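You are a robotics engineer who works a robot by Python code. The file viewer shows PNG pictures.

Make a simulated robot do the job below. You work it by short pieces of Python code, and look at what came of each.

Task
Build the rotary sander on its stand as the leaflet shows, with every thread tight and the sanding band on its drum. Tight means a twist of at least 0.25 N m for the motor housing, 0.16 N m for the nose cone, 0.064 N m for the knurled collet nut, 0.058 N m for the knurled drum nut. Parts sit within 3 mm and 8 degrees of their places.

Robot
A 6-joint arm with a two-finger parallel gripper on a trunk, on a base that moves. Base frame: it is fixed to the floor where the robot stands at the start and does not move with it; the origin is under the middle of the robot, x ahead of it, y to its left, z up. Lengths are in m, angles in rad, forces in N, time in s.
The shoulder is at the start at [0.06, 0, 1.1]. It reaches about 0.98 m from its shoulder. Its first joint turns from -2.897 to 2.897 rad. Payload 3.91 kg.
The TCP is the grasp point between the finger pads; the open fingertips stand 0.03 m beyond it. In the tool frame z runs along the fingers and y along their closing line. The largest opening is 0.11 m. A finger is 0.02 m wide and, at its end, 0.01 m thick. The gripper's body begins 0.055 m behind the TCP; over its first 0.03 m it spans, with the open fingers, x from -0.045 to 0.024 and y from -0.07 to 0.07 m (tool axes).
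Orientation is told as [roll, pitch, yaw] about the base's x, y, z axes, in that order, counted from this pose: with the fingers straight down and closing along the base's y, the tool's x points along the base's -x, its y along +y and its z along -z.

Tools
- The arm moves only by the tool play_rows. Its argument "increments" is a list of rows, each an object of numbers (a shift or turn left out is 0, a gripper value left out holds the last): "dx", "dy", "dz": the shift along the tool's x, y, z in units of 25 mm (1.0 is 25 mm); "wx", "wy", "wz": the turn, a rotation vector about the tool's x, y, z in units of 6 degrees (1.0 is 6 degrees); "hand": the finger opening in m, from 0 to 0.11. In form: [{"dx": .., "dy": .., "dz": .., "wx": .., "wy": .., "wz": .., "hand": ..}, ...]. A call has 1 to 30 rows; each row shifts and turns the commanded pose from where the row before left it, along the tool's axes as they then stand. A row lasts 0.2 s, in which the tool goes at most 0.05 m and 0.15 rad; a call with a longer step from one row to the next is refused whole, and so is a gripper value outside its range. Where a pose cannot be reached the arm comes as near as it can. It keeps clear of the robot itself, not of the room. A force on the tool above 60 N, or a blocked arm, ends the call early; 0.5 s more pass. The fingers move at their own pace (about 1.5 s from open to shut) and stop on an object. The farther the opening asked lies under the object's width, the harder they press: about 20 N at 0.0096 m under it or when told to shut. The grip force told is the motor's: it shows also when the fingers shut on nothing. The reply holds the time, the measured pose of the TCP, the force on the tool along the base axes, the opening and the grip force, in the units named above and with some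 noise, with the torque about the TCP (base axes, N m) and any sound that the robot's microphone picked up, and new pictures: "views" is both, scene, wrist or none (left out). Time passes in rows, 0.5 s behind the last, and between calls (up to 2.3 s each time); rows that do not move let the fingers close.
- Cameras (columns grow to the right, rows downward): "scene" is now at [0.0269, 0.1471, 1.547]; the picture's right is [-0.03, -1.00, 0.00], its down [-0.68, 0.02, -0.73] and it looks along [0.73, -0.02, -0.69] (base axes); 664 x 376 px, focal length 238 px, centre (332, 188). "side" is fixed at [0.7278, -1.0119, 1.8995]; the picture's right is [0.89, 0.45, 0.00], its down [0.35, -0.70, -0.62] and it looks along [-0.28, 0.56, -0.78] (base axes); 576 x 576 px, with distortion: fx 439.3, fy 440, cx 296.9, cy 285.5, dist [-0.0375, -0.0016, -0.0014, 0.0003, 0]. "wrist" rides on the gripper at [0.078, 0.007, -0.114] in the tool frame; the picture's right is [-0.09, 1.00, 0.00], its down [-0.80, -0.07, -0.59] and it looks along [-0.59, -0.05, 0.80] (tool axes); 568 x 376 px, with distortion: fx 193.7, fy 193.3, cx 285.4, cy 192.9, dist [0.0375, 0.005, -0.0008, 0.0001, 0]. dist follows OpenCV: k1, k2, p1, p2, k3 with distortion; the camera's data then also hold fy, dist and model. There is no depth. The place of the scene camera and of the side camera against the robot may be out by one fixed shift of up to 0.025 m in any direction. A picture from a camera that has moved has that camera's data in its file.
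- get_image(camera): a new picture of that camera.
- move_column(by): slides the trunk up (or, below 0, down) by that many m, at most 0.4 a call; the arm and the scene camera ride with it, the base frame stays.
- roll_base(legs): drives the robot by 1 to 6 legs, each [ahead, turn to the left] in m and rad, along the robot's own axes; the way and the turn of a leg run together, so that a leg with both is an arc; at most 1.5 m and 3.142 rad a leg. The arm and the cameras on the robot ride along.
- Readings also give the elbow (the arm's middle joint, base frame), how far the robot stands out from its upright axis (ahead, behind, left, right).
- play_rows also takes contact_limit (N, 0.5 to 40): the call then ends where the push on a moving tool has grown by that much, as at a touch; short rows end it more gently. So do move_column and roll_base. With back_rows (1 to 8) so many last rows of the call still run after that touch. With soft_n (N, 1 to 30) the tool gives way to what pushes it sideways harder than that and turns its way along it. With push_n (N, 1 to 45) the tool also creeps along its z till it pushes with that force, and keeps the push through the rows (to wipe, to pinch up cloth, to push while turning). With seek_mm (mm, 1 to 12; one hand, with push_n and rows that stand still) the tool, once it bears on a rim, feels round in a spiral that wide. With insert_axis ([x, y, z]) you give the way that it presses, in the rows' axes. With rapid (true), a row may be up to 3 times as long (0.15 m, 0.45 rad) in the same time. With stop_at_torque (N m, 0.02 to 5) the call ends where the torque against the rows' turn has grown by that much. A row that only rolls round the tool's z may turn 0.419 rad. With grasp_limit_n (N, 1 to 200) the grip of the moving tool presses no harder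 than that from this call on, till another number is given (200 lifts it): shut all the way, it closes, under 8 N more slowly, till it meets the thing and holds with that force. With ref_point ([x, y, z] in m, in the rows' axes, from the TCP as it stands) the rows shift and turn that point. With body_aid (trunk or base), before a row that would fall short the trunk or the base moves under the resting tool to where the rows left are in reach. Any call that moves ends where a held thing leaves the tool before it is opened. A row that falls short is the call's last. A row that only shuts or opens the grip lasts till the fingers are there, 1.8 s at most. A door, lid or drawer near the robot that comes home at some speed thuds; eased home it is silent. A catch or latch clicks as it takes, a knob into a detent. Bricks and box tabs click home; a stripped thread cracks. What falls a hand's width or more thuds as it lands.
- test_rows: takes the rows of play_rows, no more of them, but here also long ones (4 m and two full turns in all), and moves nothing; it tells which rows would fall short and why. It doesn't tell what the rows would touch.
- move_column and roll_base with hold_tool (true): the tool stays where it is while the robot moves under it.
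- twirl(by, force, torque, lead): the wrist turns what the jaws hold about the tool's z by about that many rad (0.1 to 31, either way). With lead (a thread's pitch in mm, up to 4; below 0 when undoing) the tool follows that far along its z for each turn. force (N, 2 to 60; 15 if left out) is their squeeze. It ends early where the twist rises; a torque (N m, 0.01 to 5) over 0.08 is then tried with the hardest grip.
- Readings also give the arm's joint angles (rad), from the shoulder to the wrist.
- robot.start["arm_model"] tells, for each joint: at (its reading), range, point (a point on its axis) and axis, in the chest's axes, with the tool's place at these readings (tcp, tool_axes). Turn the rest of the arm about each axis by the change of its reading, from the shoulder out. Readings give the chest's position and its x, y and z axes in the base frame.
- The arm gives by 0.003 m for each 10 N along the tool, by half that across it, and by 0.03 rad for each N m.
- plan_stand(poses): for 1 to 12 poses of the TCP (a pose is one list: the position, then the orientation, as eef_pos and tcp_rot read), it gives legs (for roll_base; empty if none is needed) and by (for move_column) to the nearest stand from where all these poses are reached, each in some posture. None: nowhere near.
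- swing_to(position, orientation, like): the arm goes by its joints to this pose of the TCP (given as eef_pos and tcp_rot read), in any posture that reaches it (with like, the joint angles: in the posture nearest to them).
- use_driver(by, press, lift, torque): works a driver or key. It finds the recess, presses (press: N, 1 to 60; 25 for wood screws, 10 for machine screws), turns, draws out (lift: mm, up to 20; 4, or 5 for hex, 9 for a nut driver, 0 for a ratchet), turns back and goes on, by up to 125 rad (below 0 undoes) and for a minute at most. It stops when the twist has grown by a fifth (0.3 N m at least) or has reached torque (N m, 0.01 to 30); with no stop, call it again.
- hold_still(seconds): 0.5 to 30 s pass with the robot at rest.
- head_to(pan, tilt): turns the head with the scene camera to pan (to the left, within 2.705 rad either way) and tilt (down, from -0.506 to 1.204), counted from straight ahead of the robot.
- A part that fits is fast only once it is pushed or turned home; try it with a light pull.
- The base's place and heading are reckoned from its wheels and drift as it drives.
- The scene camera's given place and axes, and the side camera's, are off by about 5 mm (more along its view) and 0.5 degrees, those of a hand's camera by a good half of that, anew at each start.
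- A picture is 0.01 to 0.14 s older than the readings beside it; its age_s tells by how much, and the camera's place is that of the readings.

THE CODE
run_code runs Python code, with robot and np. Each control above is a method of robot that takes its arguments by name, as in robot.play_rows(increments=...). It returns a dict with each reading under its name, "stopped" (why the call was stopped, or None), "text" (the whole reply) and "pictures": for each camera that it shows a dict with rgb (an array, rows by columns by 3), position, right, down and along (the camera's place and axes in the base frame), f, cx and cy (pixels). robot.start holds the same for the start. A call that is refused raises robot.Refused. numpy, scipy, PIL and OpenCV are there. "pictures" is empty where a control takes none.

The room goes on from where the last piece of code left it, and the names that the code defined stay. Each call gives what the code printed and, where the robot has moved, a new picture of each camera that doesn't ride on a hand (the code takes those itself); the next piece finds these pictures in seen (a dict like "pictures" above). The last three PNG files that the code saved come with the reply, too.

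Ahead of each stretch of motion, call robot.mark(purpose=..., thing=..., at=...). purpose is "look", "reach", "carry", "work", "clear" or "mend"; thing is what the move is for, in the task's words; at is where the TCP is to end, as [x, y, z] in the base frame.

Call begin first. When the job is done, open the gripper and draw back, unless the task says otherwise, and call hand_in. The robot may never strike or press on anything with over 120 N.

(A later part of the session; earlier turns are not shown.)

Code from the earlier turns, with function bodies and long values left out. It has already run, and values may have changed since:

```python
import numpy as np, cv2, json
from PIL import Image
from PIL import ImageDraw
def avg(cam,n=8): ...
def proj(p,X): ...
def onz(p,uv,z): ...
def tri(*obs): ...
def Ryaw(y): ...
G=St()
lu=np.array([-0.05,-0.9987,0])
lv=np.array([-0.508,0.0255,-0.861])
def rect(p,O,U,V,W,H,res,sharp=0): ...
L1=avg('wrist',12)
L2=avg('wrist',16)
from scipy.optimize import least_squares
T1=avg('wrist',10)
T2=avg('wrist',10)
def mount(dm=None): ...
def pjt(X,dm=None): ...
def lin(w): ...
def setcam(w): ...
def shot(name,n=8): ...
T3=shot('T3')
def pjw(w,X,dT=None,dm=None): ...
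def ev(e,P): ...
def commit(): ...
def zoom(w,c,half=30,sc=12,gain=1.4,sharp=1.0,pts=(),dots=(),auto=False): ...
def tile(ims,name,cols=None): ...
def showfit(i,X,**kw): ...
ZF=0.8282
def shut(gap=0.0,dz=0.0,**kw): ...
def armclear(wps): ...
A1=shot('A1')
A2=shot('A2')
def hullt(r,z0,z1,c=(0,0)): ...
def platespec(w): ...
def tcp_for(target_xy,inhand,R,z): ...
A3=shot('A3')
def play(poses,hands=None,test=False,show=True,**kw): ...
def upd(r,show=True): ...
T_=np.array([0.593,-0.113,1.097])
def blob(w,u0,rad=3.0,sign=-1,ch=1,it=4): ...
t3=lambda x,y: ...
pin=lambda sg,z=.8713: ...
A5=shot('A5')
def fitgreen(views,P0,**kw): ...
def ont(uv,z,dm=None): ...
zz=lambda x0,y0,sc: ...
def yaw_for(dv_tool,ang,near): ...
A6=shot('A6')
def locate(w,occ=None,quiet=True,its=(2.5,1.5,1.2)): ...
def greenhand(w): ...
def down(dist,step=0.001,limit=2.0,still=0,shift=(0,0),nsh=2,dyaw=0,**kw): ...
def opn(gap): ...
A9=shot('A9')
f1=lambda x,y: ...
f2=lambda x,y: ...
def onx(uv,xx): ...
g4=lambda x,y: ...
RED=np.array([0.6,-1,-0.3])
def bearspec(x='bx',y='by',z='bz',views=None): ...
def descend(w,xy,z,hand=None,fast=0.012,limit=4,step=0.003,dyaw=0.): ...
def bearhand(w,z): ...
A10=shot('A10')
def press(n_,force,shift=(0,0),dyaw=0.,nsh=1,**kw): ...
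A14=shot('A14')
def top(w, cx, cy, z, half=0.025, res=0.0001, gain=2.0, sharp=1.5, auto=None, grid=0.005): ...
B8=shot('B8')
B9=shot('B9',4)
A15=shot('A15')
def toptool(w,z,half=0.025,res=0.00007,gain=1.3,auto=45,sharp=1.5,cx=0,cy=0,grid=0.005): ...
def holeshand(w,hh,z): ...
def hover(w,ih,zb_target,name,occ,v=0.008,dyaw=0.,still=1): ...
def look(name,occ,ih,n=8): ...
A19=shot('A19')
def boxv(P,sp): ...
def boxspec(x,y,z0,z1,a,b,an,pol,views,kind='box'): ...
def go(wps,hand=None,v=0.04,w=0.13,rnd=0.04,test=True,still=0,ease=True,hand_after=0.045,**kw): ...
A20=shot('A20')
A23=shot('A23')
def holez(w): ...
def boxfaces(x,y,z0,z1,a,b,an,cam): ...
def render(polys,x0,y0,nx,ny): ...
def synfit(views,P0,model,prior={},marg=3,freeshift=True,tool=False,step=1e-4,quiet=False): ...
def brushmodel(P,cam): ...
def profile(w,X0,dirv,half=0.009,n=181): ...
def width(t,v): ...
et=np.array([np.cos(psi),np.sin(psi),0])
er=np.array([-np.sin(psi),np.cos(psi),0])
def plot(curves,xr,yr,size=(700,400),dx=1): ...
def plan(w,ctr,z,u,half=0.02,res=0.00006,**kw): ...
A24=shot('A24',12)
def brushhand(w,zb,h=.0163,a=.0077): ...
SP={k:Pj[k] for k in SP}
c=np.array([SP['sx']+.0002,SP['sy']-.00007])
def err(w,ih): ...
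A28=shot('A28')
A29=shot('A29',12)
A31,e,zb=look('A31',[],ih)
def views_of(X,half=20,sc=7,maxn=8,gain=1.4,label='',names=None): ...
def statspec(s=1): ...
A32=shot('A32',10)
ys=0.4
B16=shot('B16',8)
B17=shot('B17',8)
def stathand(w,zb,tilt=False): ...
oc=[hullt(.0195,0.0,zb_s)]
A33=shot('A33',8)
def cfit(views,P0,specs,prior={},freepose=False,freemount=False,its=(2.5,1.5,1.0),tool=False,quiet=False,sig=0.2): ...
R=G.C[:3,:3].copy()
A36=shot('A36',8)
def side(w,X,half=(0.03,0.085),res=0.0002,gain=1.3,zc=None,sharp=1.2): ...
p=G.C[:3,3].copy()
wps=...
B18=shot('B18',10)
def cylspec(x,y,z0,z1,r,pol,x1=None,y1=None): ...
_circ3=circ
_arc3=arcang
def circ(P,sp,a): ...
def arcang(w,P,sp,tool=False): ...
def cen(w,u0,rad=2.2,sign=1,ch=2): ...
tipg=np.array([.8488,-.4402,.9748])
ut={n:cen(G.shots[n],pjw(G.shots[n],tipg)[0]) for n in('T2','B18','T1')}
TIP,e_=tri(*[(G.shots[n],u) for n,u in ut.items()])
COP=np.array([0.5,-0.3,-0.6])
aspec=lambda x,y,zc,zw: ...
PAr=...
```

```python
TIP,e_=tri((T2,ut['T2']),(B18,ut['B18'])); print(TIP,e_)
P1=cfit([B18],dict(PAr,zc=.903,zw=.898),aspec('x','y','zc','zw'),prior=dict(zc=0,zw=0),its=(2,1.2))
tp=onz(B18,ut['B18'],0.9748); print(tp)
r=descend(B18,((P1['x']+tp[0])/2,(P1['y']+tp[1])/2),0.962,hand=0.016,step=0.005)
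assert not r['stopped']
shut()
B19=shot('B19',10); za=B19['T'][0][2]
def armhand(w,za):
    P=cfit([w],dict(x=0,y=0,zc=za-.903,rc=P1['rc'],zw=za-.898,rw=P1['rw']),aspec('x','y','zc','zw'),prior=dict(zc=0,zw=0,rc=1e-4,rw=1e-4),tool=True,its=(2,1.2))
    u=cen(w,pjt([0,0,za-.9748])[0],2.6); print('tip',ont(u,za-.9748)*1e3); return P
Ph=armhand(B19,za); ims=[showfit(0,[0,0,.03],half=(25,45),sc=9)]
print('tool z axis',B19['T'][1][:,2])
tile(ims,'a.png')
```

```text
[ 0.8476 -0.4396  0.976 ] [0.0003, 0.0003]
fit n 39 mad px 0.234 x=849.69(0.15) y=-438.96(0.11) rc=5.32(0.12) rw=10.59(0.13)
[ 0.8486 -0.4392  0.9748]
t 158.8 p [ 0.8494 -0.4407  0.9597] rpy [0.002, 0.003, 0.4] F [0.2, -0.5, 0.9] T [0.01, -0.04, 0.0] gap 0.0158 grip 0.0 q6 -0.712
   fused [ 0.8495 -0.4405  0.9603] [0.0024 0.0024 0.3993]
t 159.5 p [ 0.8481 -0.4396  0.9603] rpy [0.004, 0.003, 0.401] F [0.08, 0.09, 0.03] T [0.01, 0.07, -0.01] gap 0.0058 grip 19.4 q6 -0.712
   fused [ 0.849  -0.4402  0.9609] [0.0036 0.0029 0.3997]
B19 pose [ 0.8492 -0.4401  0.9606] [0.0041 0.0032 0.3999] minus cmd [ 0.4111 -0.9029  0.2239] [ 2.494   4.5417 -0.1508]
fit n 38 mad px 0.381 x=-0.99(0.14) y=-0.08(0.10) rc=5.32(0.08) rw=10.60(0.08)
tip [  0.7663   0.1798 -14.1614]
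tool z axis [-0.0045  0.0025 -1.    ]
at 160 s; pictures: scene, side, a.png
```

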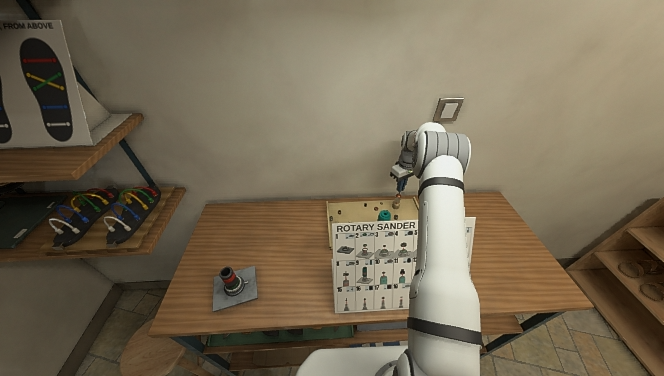

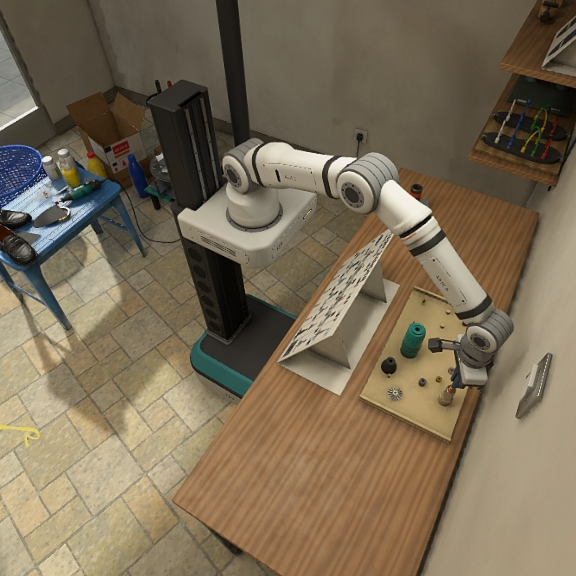

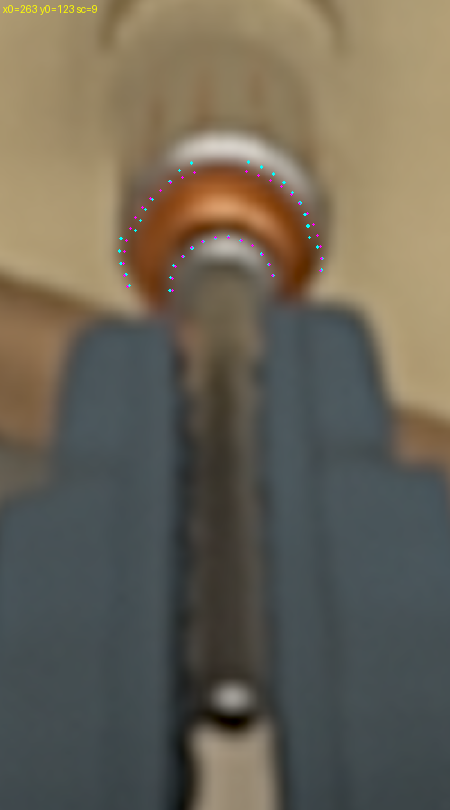

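```python
robot.mark(purpose='carry',thing='armature',at=[c[0],c[1],0.998])
zb_a=za-ZF
r=down(-0.028,0.005,5)
assert not r['stopped']
p=G.C[:3,3].copy()
wps=[(p+[0,0,0.02],Ryaw(ys)),([0.83,-0.36,1.045],Ryaw(ys)),([0.77,-0.05,1.10],Ryaw(ys)),([c[0],c[1],1.11],Ryaw(ys)),([c[0],c[1],1.082],Ryaw(ys))]
go(wps,rnd=0.04,v=0.04,still=2)
oca=[hullt(.012,za-.9,za-.855),hullt(.0035,0,za-.9)]
def hullw(w,r_,z0,z1,cc=None):
    cc=c if cc is None else cc; a=np.linspace(0,6.283,40); return cv2.convexHull(pjw(w,np.vstack([np.c_[cc[0]+r_*np.cos(a),cc[1]+r_*np.sin(a),np.full(40,z)] for z in(z0,z1)])).astype(np.float32))
A37=shot('A37',10); locate(A37,oca+[hullw(A37,.02,.88,.94)]); Ph=armhand(A37,za)
D2=avg('side',10)
tile([showfit(0,[0,0,.07],half=(40,50),sc=8,auto=97),zoom(D2,(418,178),(30,50),8,gain=1.3)],'a.png')
```

```text
t 161.2 p [ 0.8491 -0.4397  0.989 ] rpy [0.003, 0.003, 0.401] F [-0.1, -0.1, -2.5] T [-0.02, 0.01, -0.05] gap 0.0058 grip 19.6 q6 -0.712
   fused [ 0.849  -0.4401  0.9888] [0.0037 0.0034 0.3997]
t 165.9 p [0.552  0.21   1.0841] rpy [0.003, 0.002, 0.401] F [-0.18, 0.41, -2.08] T [-0.01, 0.0, 0.01] gap 0.0058 grip 19.8 q6 0.457
   fused [0.5529 0.2101 1.084 ] [0.0028 0.0021 0.401 ]
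A37 pose [0.5527 0.2101 1.0839] [0.003  0.0021 0.4005] minus cmd [-0.1794  0.4494  1.8543] [1.9789 3.088  0.5161]
located n 143 dT [ 0.4757 -0.2823  1.7663 -0.4192 -1.233  -1.4142]
fit n 35 mad px 0.686 x=-0.63(0.17) y=-0.09(0.12) rc=5.31(0.08) rw=10.52(0.09)
tip [  1.0028   0.0592 -14.1614]
at 166 s; pictures: scene, side, a.png
```

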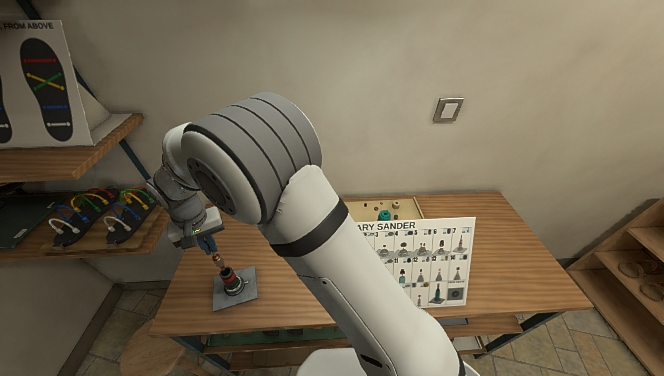

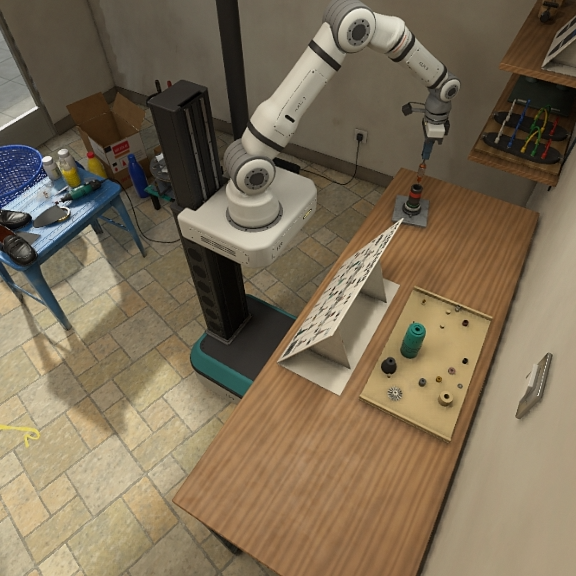

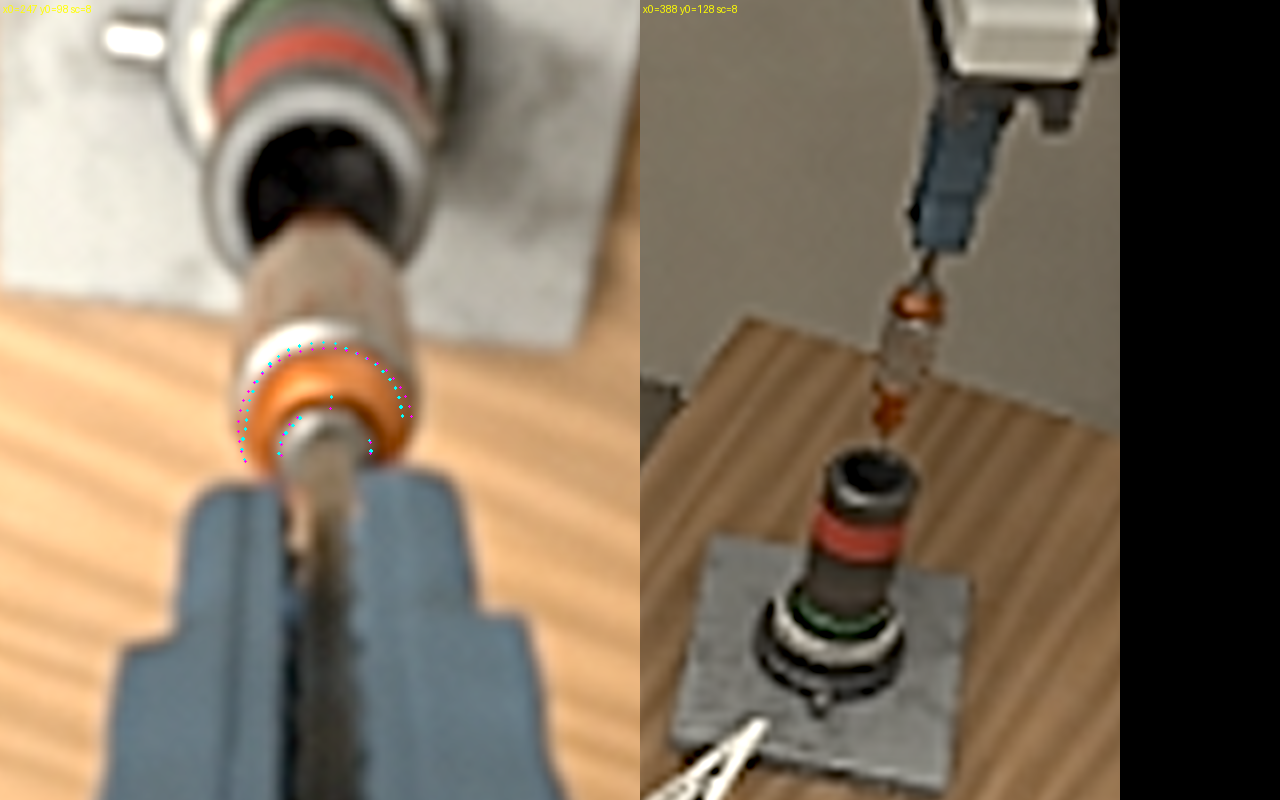

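```python
SV2=[A1,A2,A3,A5,A6,A9,A10,A14,A15,A19,A20,A23,A24,A28,A29,A31,A32,A33,A36,A37]
Pj=cfit(SV2,dict(SP,eb=0.),[platespec(w) for w in SV2],prior=dict(psi=.1,pt=0,eb=.001),freepose=True,freemount=True,its=(1.5,))
print(np.array(G.fit['dT'])[-6:]*1e3)
dc=np.array([Pj['sx']-SP['sx'],Pj['sy']-SP['sy']]); commit(); SP={k:Pj[k] for k in list(SP)+['eb']}; c=c+dc; C3=np.r_[c,0]; print(c)
ih=[-0.0008,0.0,zb_a]
A38,e,zb=hover(A37,ih,0.9385-0.0318+0.003,'A38',oca+[hullw(A37,.021,.88,.94)],v=0.015,still=2)
tile([zoom(A38,(287,135),(30,36),11,gain=1.5,auto=97),plan(A38,c,.9385,-A38['T'][1][:,1]*np.array([1,1,0]),half=.024,auto=97,gain=1.5)],'a.png')
```

```text
fit n 2447 mad px 0.202 sx=552.44(0.11) sy=209.57(0.11) pz=831.25(0.45) pa=59.00(0.21) pb=69.08(0.23) psi=199.75(0.96) eb=0.08(0.12)
dm [ 0.3787 -1.7112  2.9116 -1.9813 -1.8069  3.5858] [0.1692 0.1704 0.4002 0.7033 0.917  0.9224]
[[-0.1257 -0.2513  0.5925  0.0305  0.0176  0.0458]
 [-0.0445  0.2733 -0.0702  0.1285  0.1305  0.0431]
 [-0.0631 -0.3017  0.9707 -0.1782  0.09   -0.3062]
 [ 0.724  -0.3238  0.265  -0.4552 -0.5038 -0.3137]
 [ 0.3203 -0.2455 -0.2328 -0.2072  0.2364 -0.522 ]
 [ 0.1648 -0.2663  1.1756 -0.5069 -0.6345 -1.0711]]
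[0.5526 0.2095]
t 167.4 p [0.5528 0.2088 1.0408] rpy [0.003, 0.003, 0.401] F [-0.07, 0.24, -1.61] T [0.04, -0.01, 0.0] gap 0.0058 grip 19.8 q6 0.456
   fused [0.5537 0.2088 1.0412] [0.0033 0.0016 0.4002]
A38 pose [0.5536 0.2087 1.0411] [0.0033 0.0016 0.4   ] minus cmd [ 1.3642 -0.0668  1.9643] [ 2.4     2.7071 -0.0065]
located n 143 dT [-0.3457 -0.5362  0.4207 -0.8898  0.3035 -0.1888]
err [ 0.959 -0.781] 0.9090550113466104
at 167 s; pictures: scene, side, a.png
```

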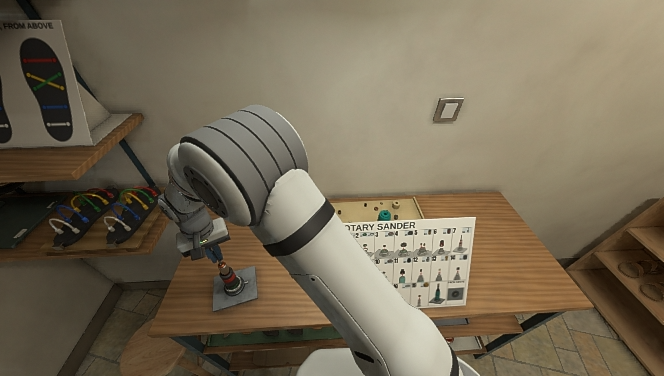

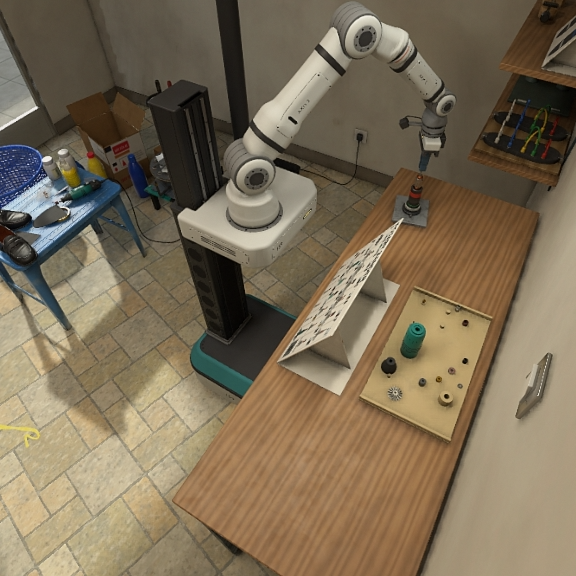

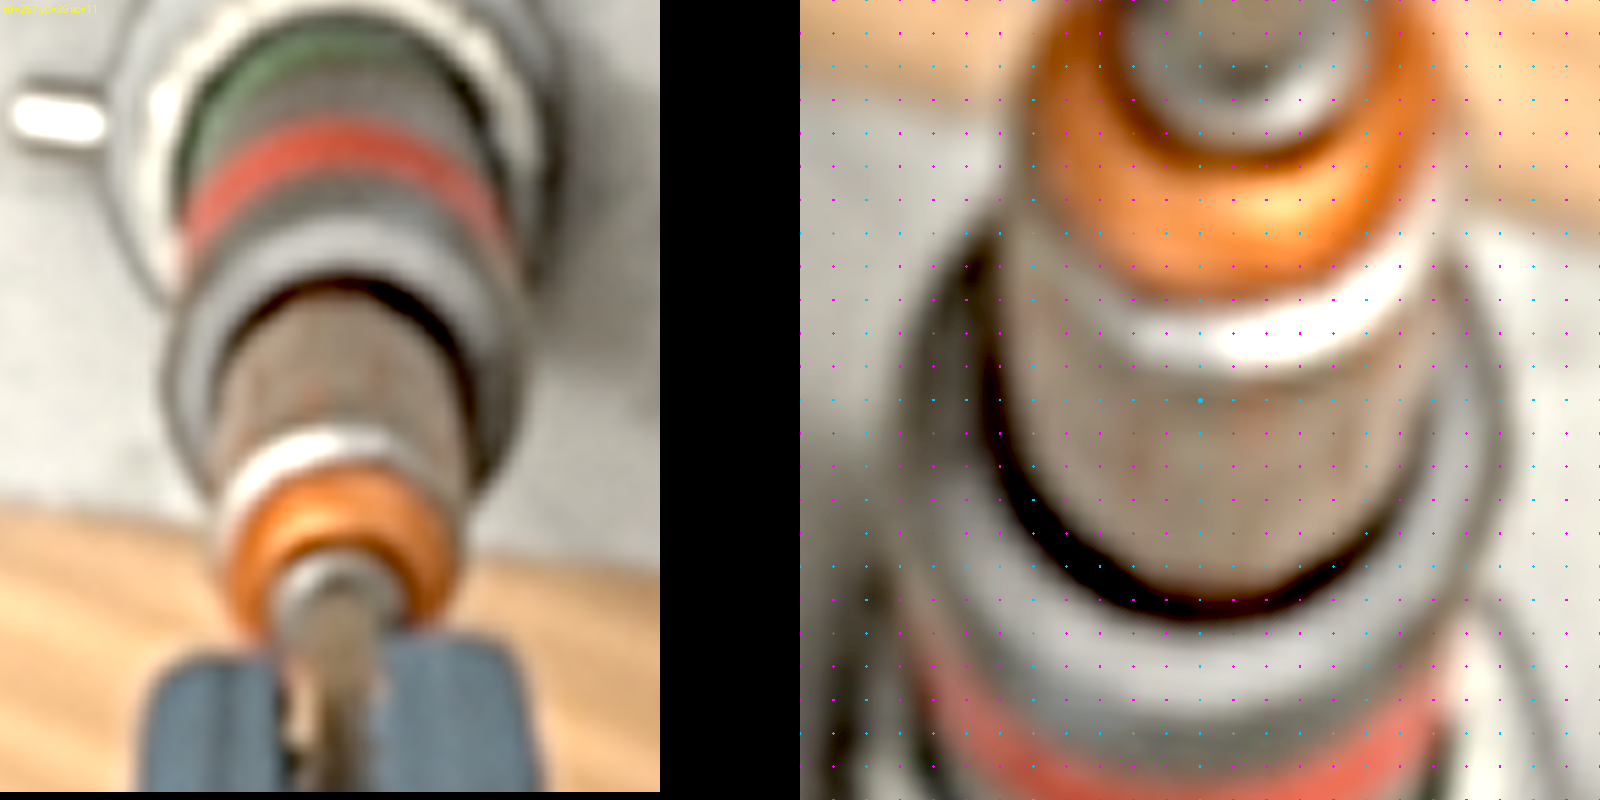

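```python
ey=A38['T'][1][:2,1]; ih=[-0.0001,0.0,zb_a]
p=G.C[:3,3]+np.r_[ey*0.001,0]; R=G.C[:3,:3].copy()
ps=[(p-[0,0,0.003*i],R) for i in range(1,6)]+[(p-[0,0,0.015+0.0013*i],R) for i in range(1,26)]
r=play(ps,contact_limit=3)
A39,e,zb=look('A39',oca+[hullw(A38,.021,.88,.94)],ih); Ph=armhand(A39,za)
tile([zoom(A39,(287,145),(30,36),11,gain=1.5,auto=97),plan(A39,c,.9385,-A39['T'][1][:,1]*np.array([1,1,0]),half=.024,auto=97,gain=1.5)],'a.png')
```

```text
t 173.5 p [0.5525 0.2092 0.9998] rpy [0.003, 0.003, 0.401] F [0.2, 0.5, -2.3] T [0.0, 0.02, 0.0] gap 0.0058 grip 19.8 q6 0.456
   >> stopped in row 28: the force on the tool changed by as much as was asked; the commanded pose now lies on the row's line, as far along as the tool got
   fused [0.5528 0.2094 0.9993] [0.0028 0.004  0.4004]
A39 pose [0.5529 0.2094 0.9992] [0.0031 0.004  0.3998] minus cmd [ 1.061  -0.3166  1.9965] [ 1.2802  4.8384 -0.1699]
located n 141 dT [ 0.3897 -0.2079  0.6921 -0.3715 -0.7097 -0.5647]
err [ 0.2092 -0.1332] bottom z 0.8674
fit n 40 mad px 0.6 x=-0.29(0.17) y=-0.13(0.12) rc=5.33(0.09) rw=10.43(0.08)
tip [  0.7979   0.0869 -14.1614]
at 173 s; pictures: scene, side, a.png
```

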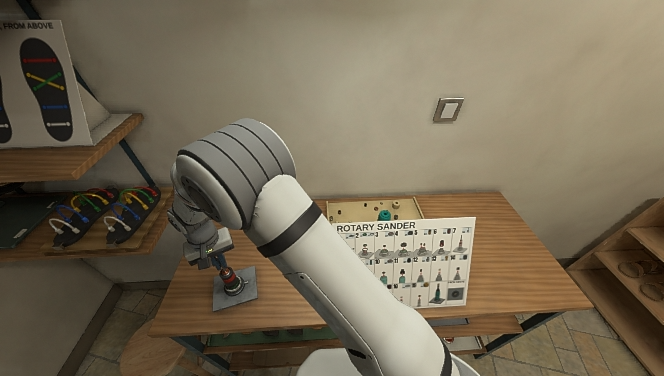

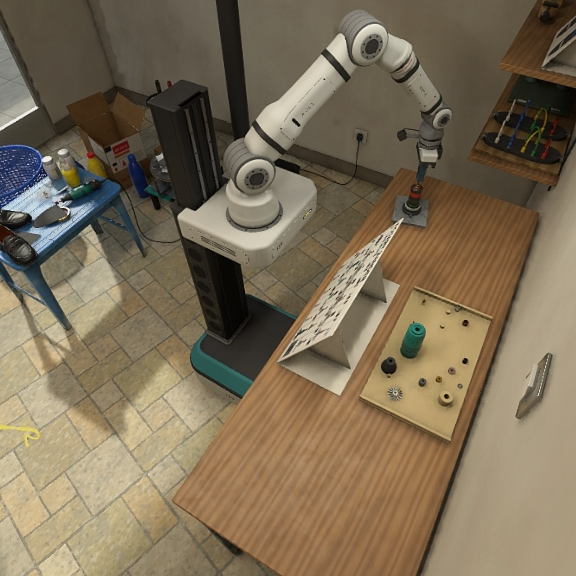

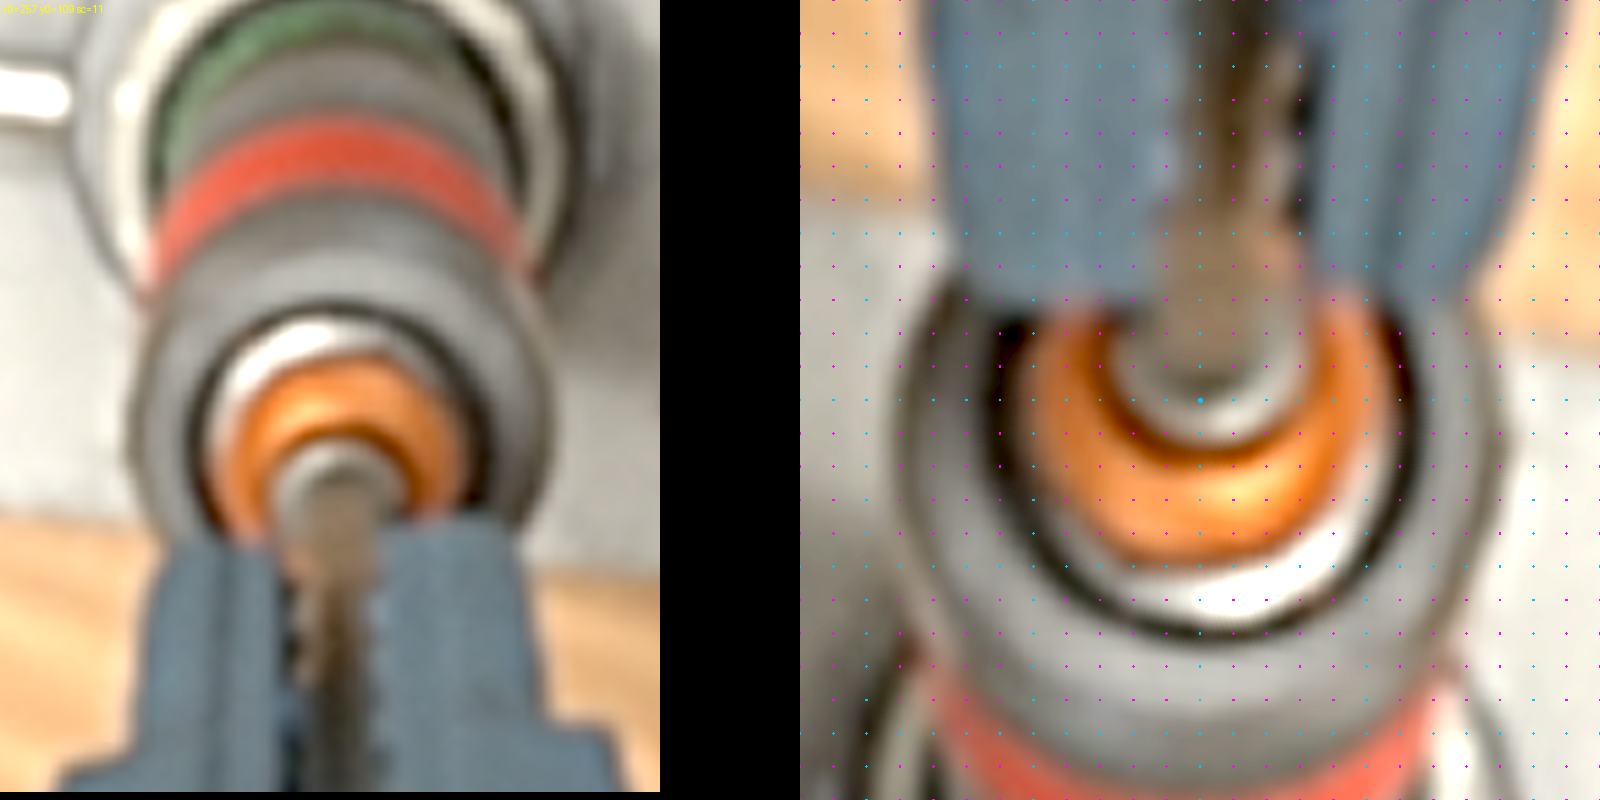

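```python
# side camera: shift fitted on stand features
f=lambda x,y:zz(388,128,8)(x-640,y)
def pside(X,o): return proj(D2,np.array(X)+o)
TCP37=A37['T'][0]
cor_=[np.r_[c+sa*.06*et[:2]+sb*.07*er[:2],.8312] for sa,sb in((-1,1),(1,1),(1,-1),(-1,-1))]
uv=[f(712,536),f(972,578),f(946,782),f(672,730)]
o=least_squares(lambda o:np.r_[(pside(cor_,o)-np.array(uv)).ravel(),(o-[.012,.005,.012])/.01],np.zeros(3)).x; print(o,pside(cor_,o)-np.array(uv))
zs_=[.9375,.9516,TCP37[2]-.1006,TCP37[2]-(za-.895),TCP37[2]-(za-.9045),TCP37[2]-.03]
pts=list(pside([[c[0],c[1],z] for z in zs_],o))
tile([zoom(D2,(421,174),(14,24),22,gain=1.2,pts=pts,sharp=.5)],'a.png')
a=rect(L2,T_+0.375*lu+0.04*lv,lu,lv,0.045,0.085,0.00009,2.5); b=rect(L1,T_+0.015*lu+0.15*lv,lu,lv,0.06,0.065,0.00009,2.5)
tile([Image.fromarray(a),Image.fromarray(b)],'b.png')
```

```text
[0.0102 0.012  0.0164] [[-0.3121 -0.6312]
 [ 0.2009 -0.1332]
 [ 0.3106  0.4359]
 [-0.2632  0.5698]]
at 173 s; pictures: a.png, b.png
```

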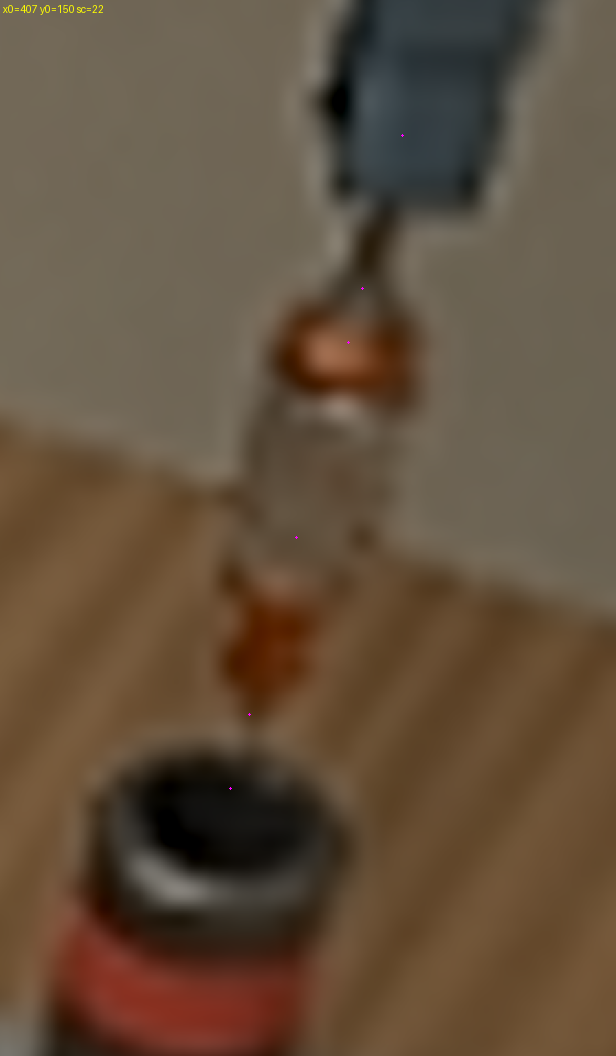

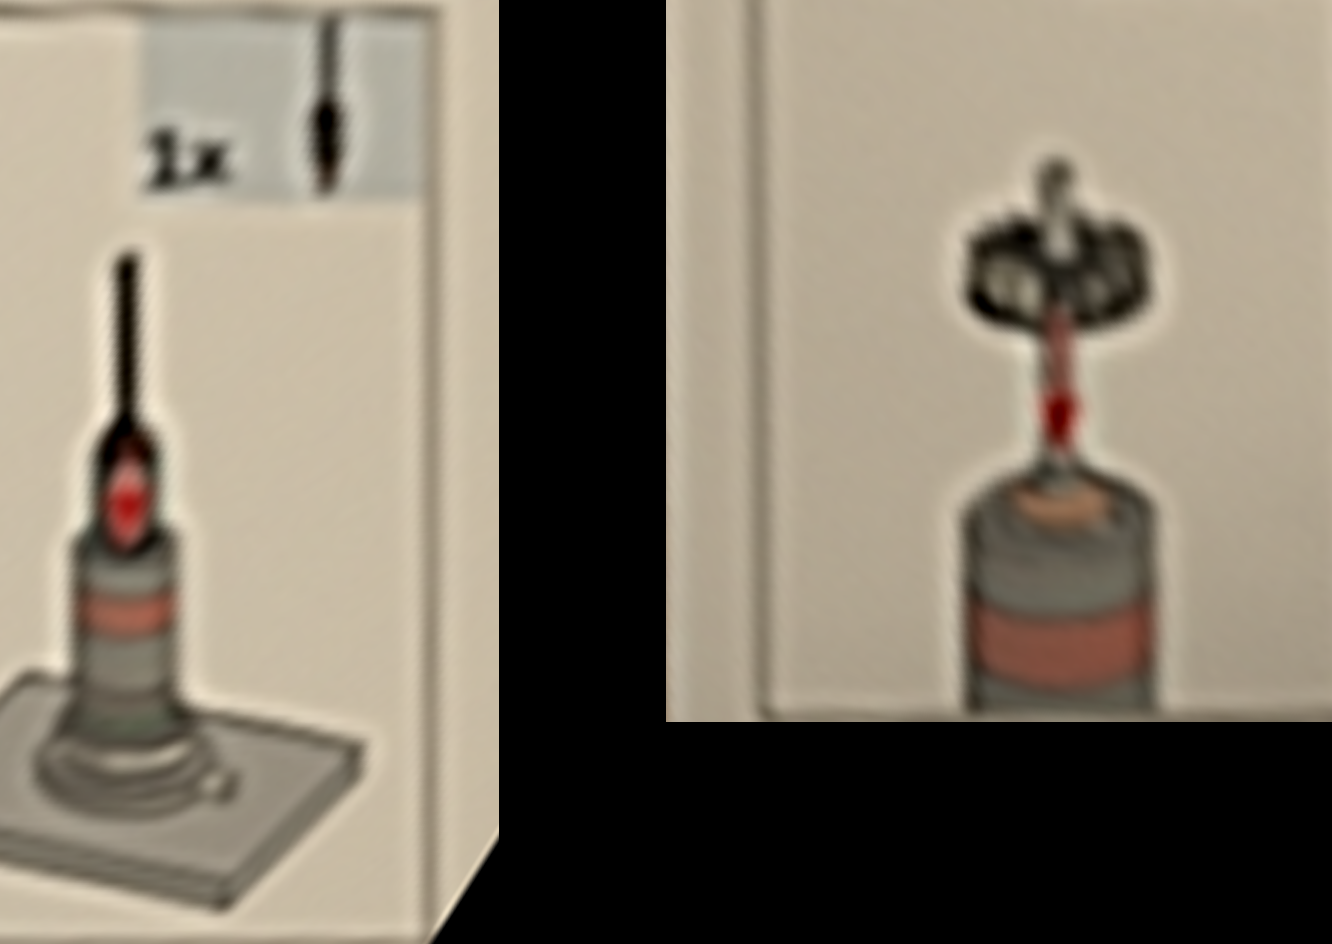

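```python
robot.mark(purpose='clear',thing='armature',at=[c[0],c[1],1.06])
opn(0.018)
A40=shot('A40',10); locate(A40,oca+[hullw(A40,.021,.88,.94)]); Ph=armhand(A40,za)
ims=[zoom(A40,(287,165),(25,50),8,gain=1.5,auto=97)]
tile(ims,'a.png')
tile(views_of([.7285,-.478,.836],half=32,sc=7,maxn=6),'b.png',3)
```

```text
t 174.2 p [0.5523 0.2104 0.999 ] rpy [0.003, 0.003, 0.401] F [0.17, 0.07, -0.21] T [-0.01, 0.01, -0.04] gap 0.0185 grip 0.0 q6 0.457
   fused [0.5529 0.2098 0.999 ] [0.0024 0.0031 0.4007]
A40 pose [0.5525 0.2099 0.999 ] [0.0026 0.0031 0.4002] minus cmd [0.6547 0.168  1.8227] [1.2097 3.8588 0.2353]
located n 133 dT [-0.0636 -0.4501  0.7748 -0.5621 -0.0807 -0.6883]
fit n 46 mad px 0.334 x=-1.56(0.12) y=-0.11(0.09) rc=5.44(0.07) rw=10.42(0.07)
tip [  0.9389   0.0701 -14.1614]
at 174 s; pictures: scene, side, a.png, b.png
```

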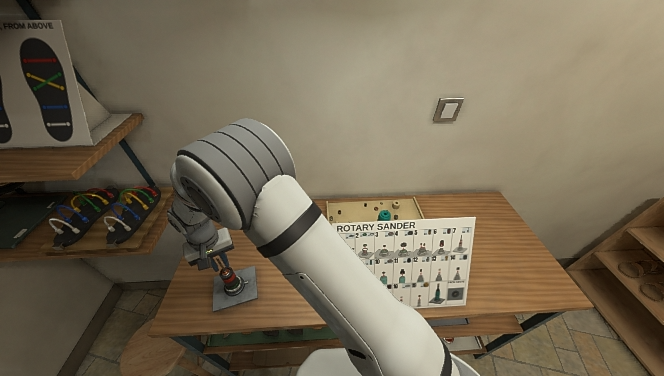

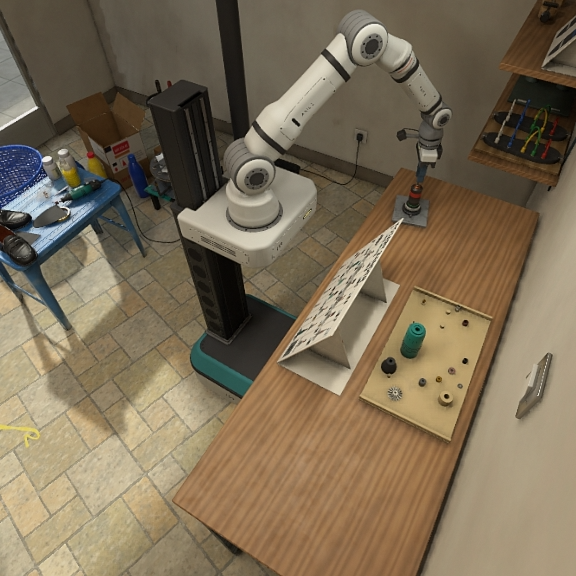

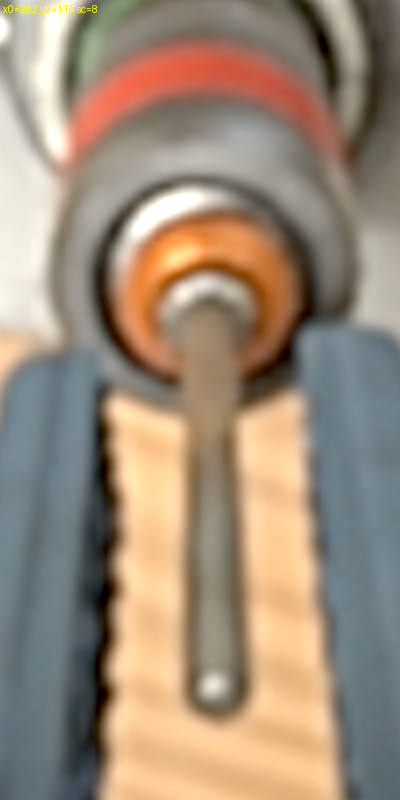

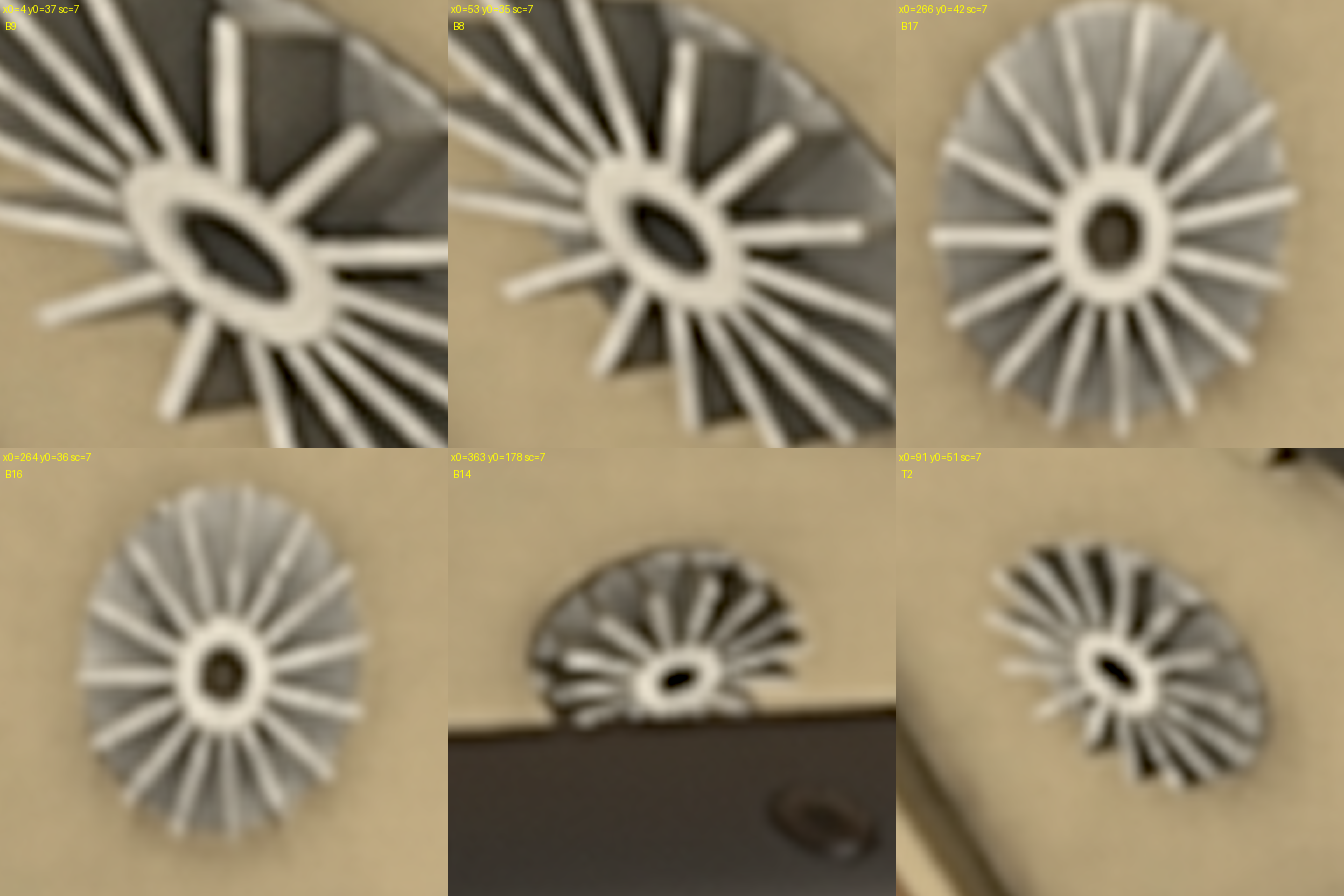

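```python
TIPA=onz(A40,cen(A40,pjt([0,0,za-.9748])[0],2.6),A40['T'][0][2]-(za-.9748)); print('tip',TIPA)
for w in G.shots.values(): setcam(w)
VF=[B16,B17,B8,B9,T2]
PF=cfit(VF,dict(x=.729,y=-.4785,zt=.8395,ri=.0032,rb=.018,zb=ZF),[('x','y','zt','ri','all',1),('x','y','zb','rb',[(-50,50)],[1,0,-0.8],[B8,B9,T2]),('x','y','zb+.001','rb','all',[1,0,-1],[B16,B17])],prior=dict(zb=0),freepose=True,its=(3,2,1.2))
tile([showfit(i,[.729,-.4785,.835],half=40,sc=4) for i in range(4)],'a.png')
```

```text
tip [0.5516 0.2091 1.0139]
fit n 300 mad px 0.319 x=729.27(0.22) y=-477.88(0.24) zt=838.07(0.11) ri=3.24(0.04) rb=18.36(0.04)
dT [[ 0.3198  0.7936  0.0204  0.509  -0.0772 -0.3269]
 [-0.4185  0.2923  0.3823 -0.1048  0.4698 -0.1652]
 [ 0.1389 -0.3301  0.0079 -0.1291 -0.0519  0.2815]
 [-0.578  -0.4917  0.4454 -0.6176  0.2454 -0.3691]
 [ 0.5379 -0.2659  0.1704 -0.5681 -0.5875  0.8644]]
at 174 s; pictures: a.png
```

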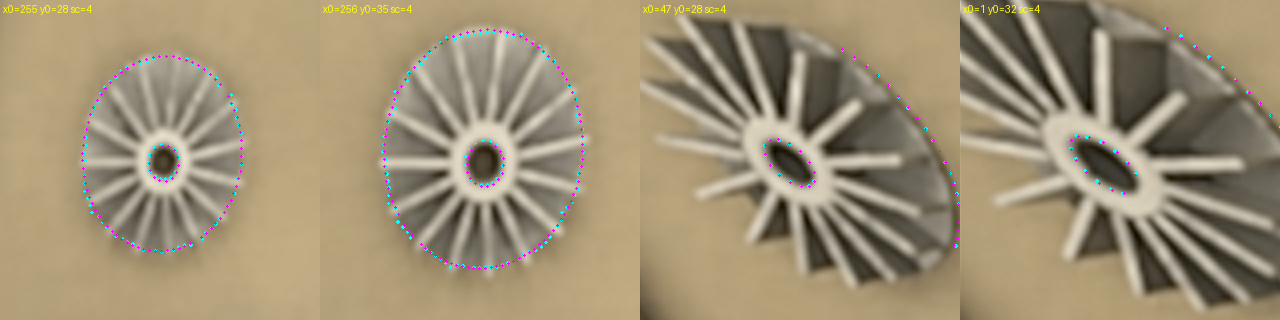

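```python
robot.mark(purpose='reach',thing='fan',at=[.7293,-.478,0.8595])
p=G.C[:3,3].copy(); bx=-Ryaw(ys)[:,0]
wps=[(p+bx*0.07+[0,0,0.03],Ryaw(ys)),([0.75,0.0,1.02],Ryaw(ys)),([0.775,-0.38,1.0],Ryaw(ys)),([0.735,-0.475,0.94],Ryaw(ys)),([0.7285,-0.478,0.882],Ryaw(ys))]
armclear(wps)
go(wps,hand=0.05,rnd=0.04,v=0.045,still=1,hand_after=0.06)
B20=shot('B20',10)
PF2=cfit([B20],dict(x=.7293,y=-.478,zt=.838,ri=.0032,ro=.0065),[('x','y','zt','ri','all',1)],prior=dict(zt=0,ro=0),its=(3,1.5,1.2))
tile([showfit(0,[.729,-.4785,.835],half=(55,40),sc=8)],'a.png')
```

```text
arm axis clear 0.131 camera/body clear 0.101
t 179.2 p [ 0.7273 -0.479   0.8834] rpy [-0.002, -0.004, 0.4] F [0.1, -0.4, -0.2] T [0.01, 0.0, 0.02] gap 0.0505 grip 0.1 q6 -0.836
   fused [ 0.7281 -0.4787  0.8838] [-0.0008 -0.003   0.3995]
B20 pose [ 0.7281 -0.4786  0.8836] [-0.0008 -0.003   0.3994] minus cmd [-0.447  -0.5502  1.5988] [ 0.3701 -3.0544 -0.5898]
fit n 17 mad px 0.106 x=728.25(0.12) y=-478.46(0.12) ri=3.23(0.08)
at 179 s; pictures: scene, side, a.png
```

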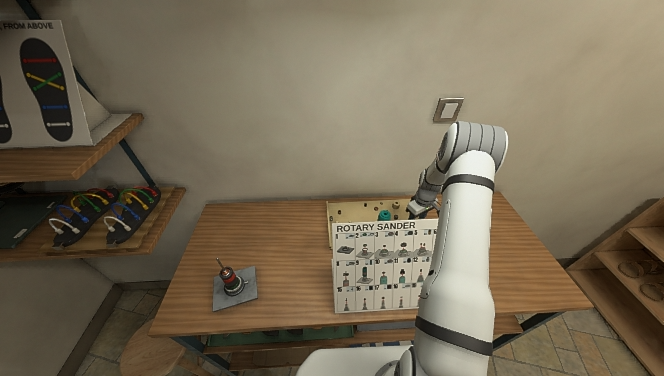

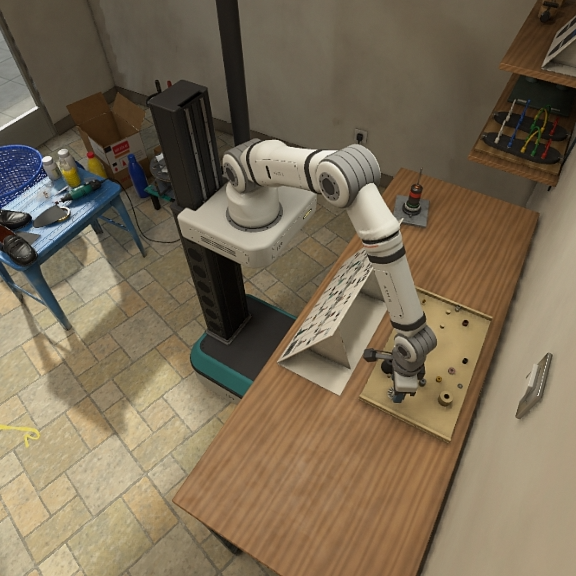

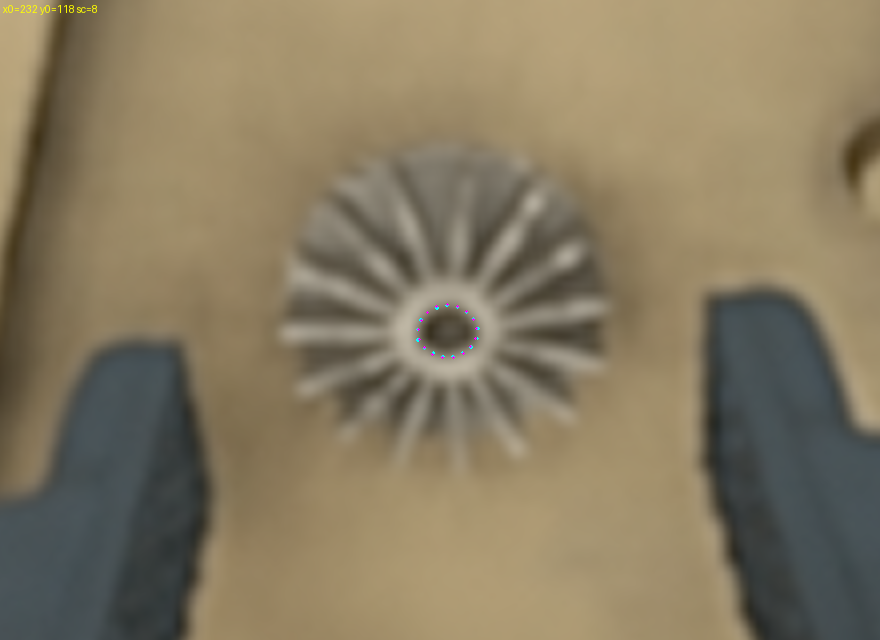

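```python
r=descend(B20,(PF2['x'],PF2['y']),0.8596,hand=0.046,step=0.004)
assert not r['stopped']
shut()
B21=shot('B21',8); zb_f=B21['T'][0][2]-ZF
def borehand(w,z,ri=.00324,x0=0,y0=0,pol=1,arc='all'):
    return cfit([w],dict(x=x0,y=y0,z=z,ri=ri),[('x','y','z','ri',arc,pol)],prior=dict(z=0,ri=3e-4),tool=True,its=(2.5,1.5,1.2))
Ph=borehand(B21,zb_f-.00987); print(zb_f)
robot.mark(purpose='carry',thing='fan',at=[c[0],c[1],0.975])
p=G.C[:3,3].copy()
wps=[(p+[0,0,0.06],Ryaw(ys)),([0.775,-0.42,1.0],Ryaw(ys)),([0.75,0.0,1.06],Ryaw(ys)),([c[0],c[1],1.10],Ryaw(ys)),([c[0],c[1],1.078],Ryaw(ys))]
armclear(wps)
go(wps,rnd=0.04,v=0.045,still=1)
A41=shot('A41',10); ocf=[hullt(.0186,.02,.032)]; locate(A41,ocf+[hullw(A41,.02,.88,.94)]); Ph=borehand(A41,zb_f-.00987)
tile([showfit(0,[0,0,.045],half=(45,45),sc=9,auto=98)],'a.png')
```

```text
t 180.8 p [ 0.7282 -0.4789  0.8601] rpy [-0.002, -0.004, 0.4] F [0.5, 0.2, -0.6] T [-0.02, 0.01, 0.0] gap 0.0458 grip 0.1 q6 -0.836
   fused [ 0.7286 -0.4788  0.8601] [-0.0013 -0.0034  0.3995]
t 181.6 p [ 0.7284 -0.479   0.8597] rpy [-0.002, -0.002, 0.4] F [-0.31, -0.01, 0.3] T [0.01, 0.01, -0.02] gap 0.0361 grip 20.3 q6 -0.836
   fused [ 0.7291 -0.479   0.8599] [-0.0017 -0.003   0.3995]
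B21 pose [ 0.7289 -0.4789  0.8598] [-0.0015 -0.0028  0.3993] minus cmd [ 0.1699 -0.9405  1.8086] [-0.3385 -3.1516 -0.732 ]
fit n 20 mad px 0.116 x=-0.34(0.10) y=-0.01(0.10) ri=3.31(0.07)
0.03160979561365851
arm axis clear 0.129 camera/body clear 0.105
t 186.6 p [0.5529 0.208  1.0805] rpy [-0.002, -0.004, 0.4] F [-0.8, 0.4, 0.1] T [-0.02, -0.03, 0.01] gap 0.0361 grip 20.5 q6 0.464
   fused [0.5529 0.2085 1.0809] [-0.0009 -0.0032  0.3993]
A41 pose [0.5528 0.209  1.081 ] [-0.0005 -0.0031  0.3991] minus cmd [ 0.1391 -0.5271  2.956 ] [ 0.7392 -3.0673 -0.8647]
located n 145 dT [-0.0766 -0.2808  1.2994 -0.6154  0.0332  0.261 ]
fit n 19 mad px 0.447 x=-0.43(0.14) y=-0.06(0.14) ri=3.18(0.10)
at 187 s; pictures: scene, side, a.png
```

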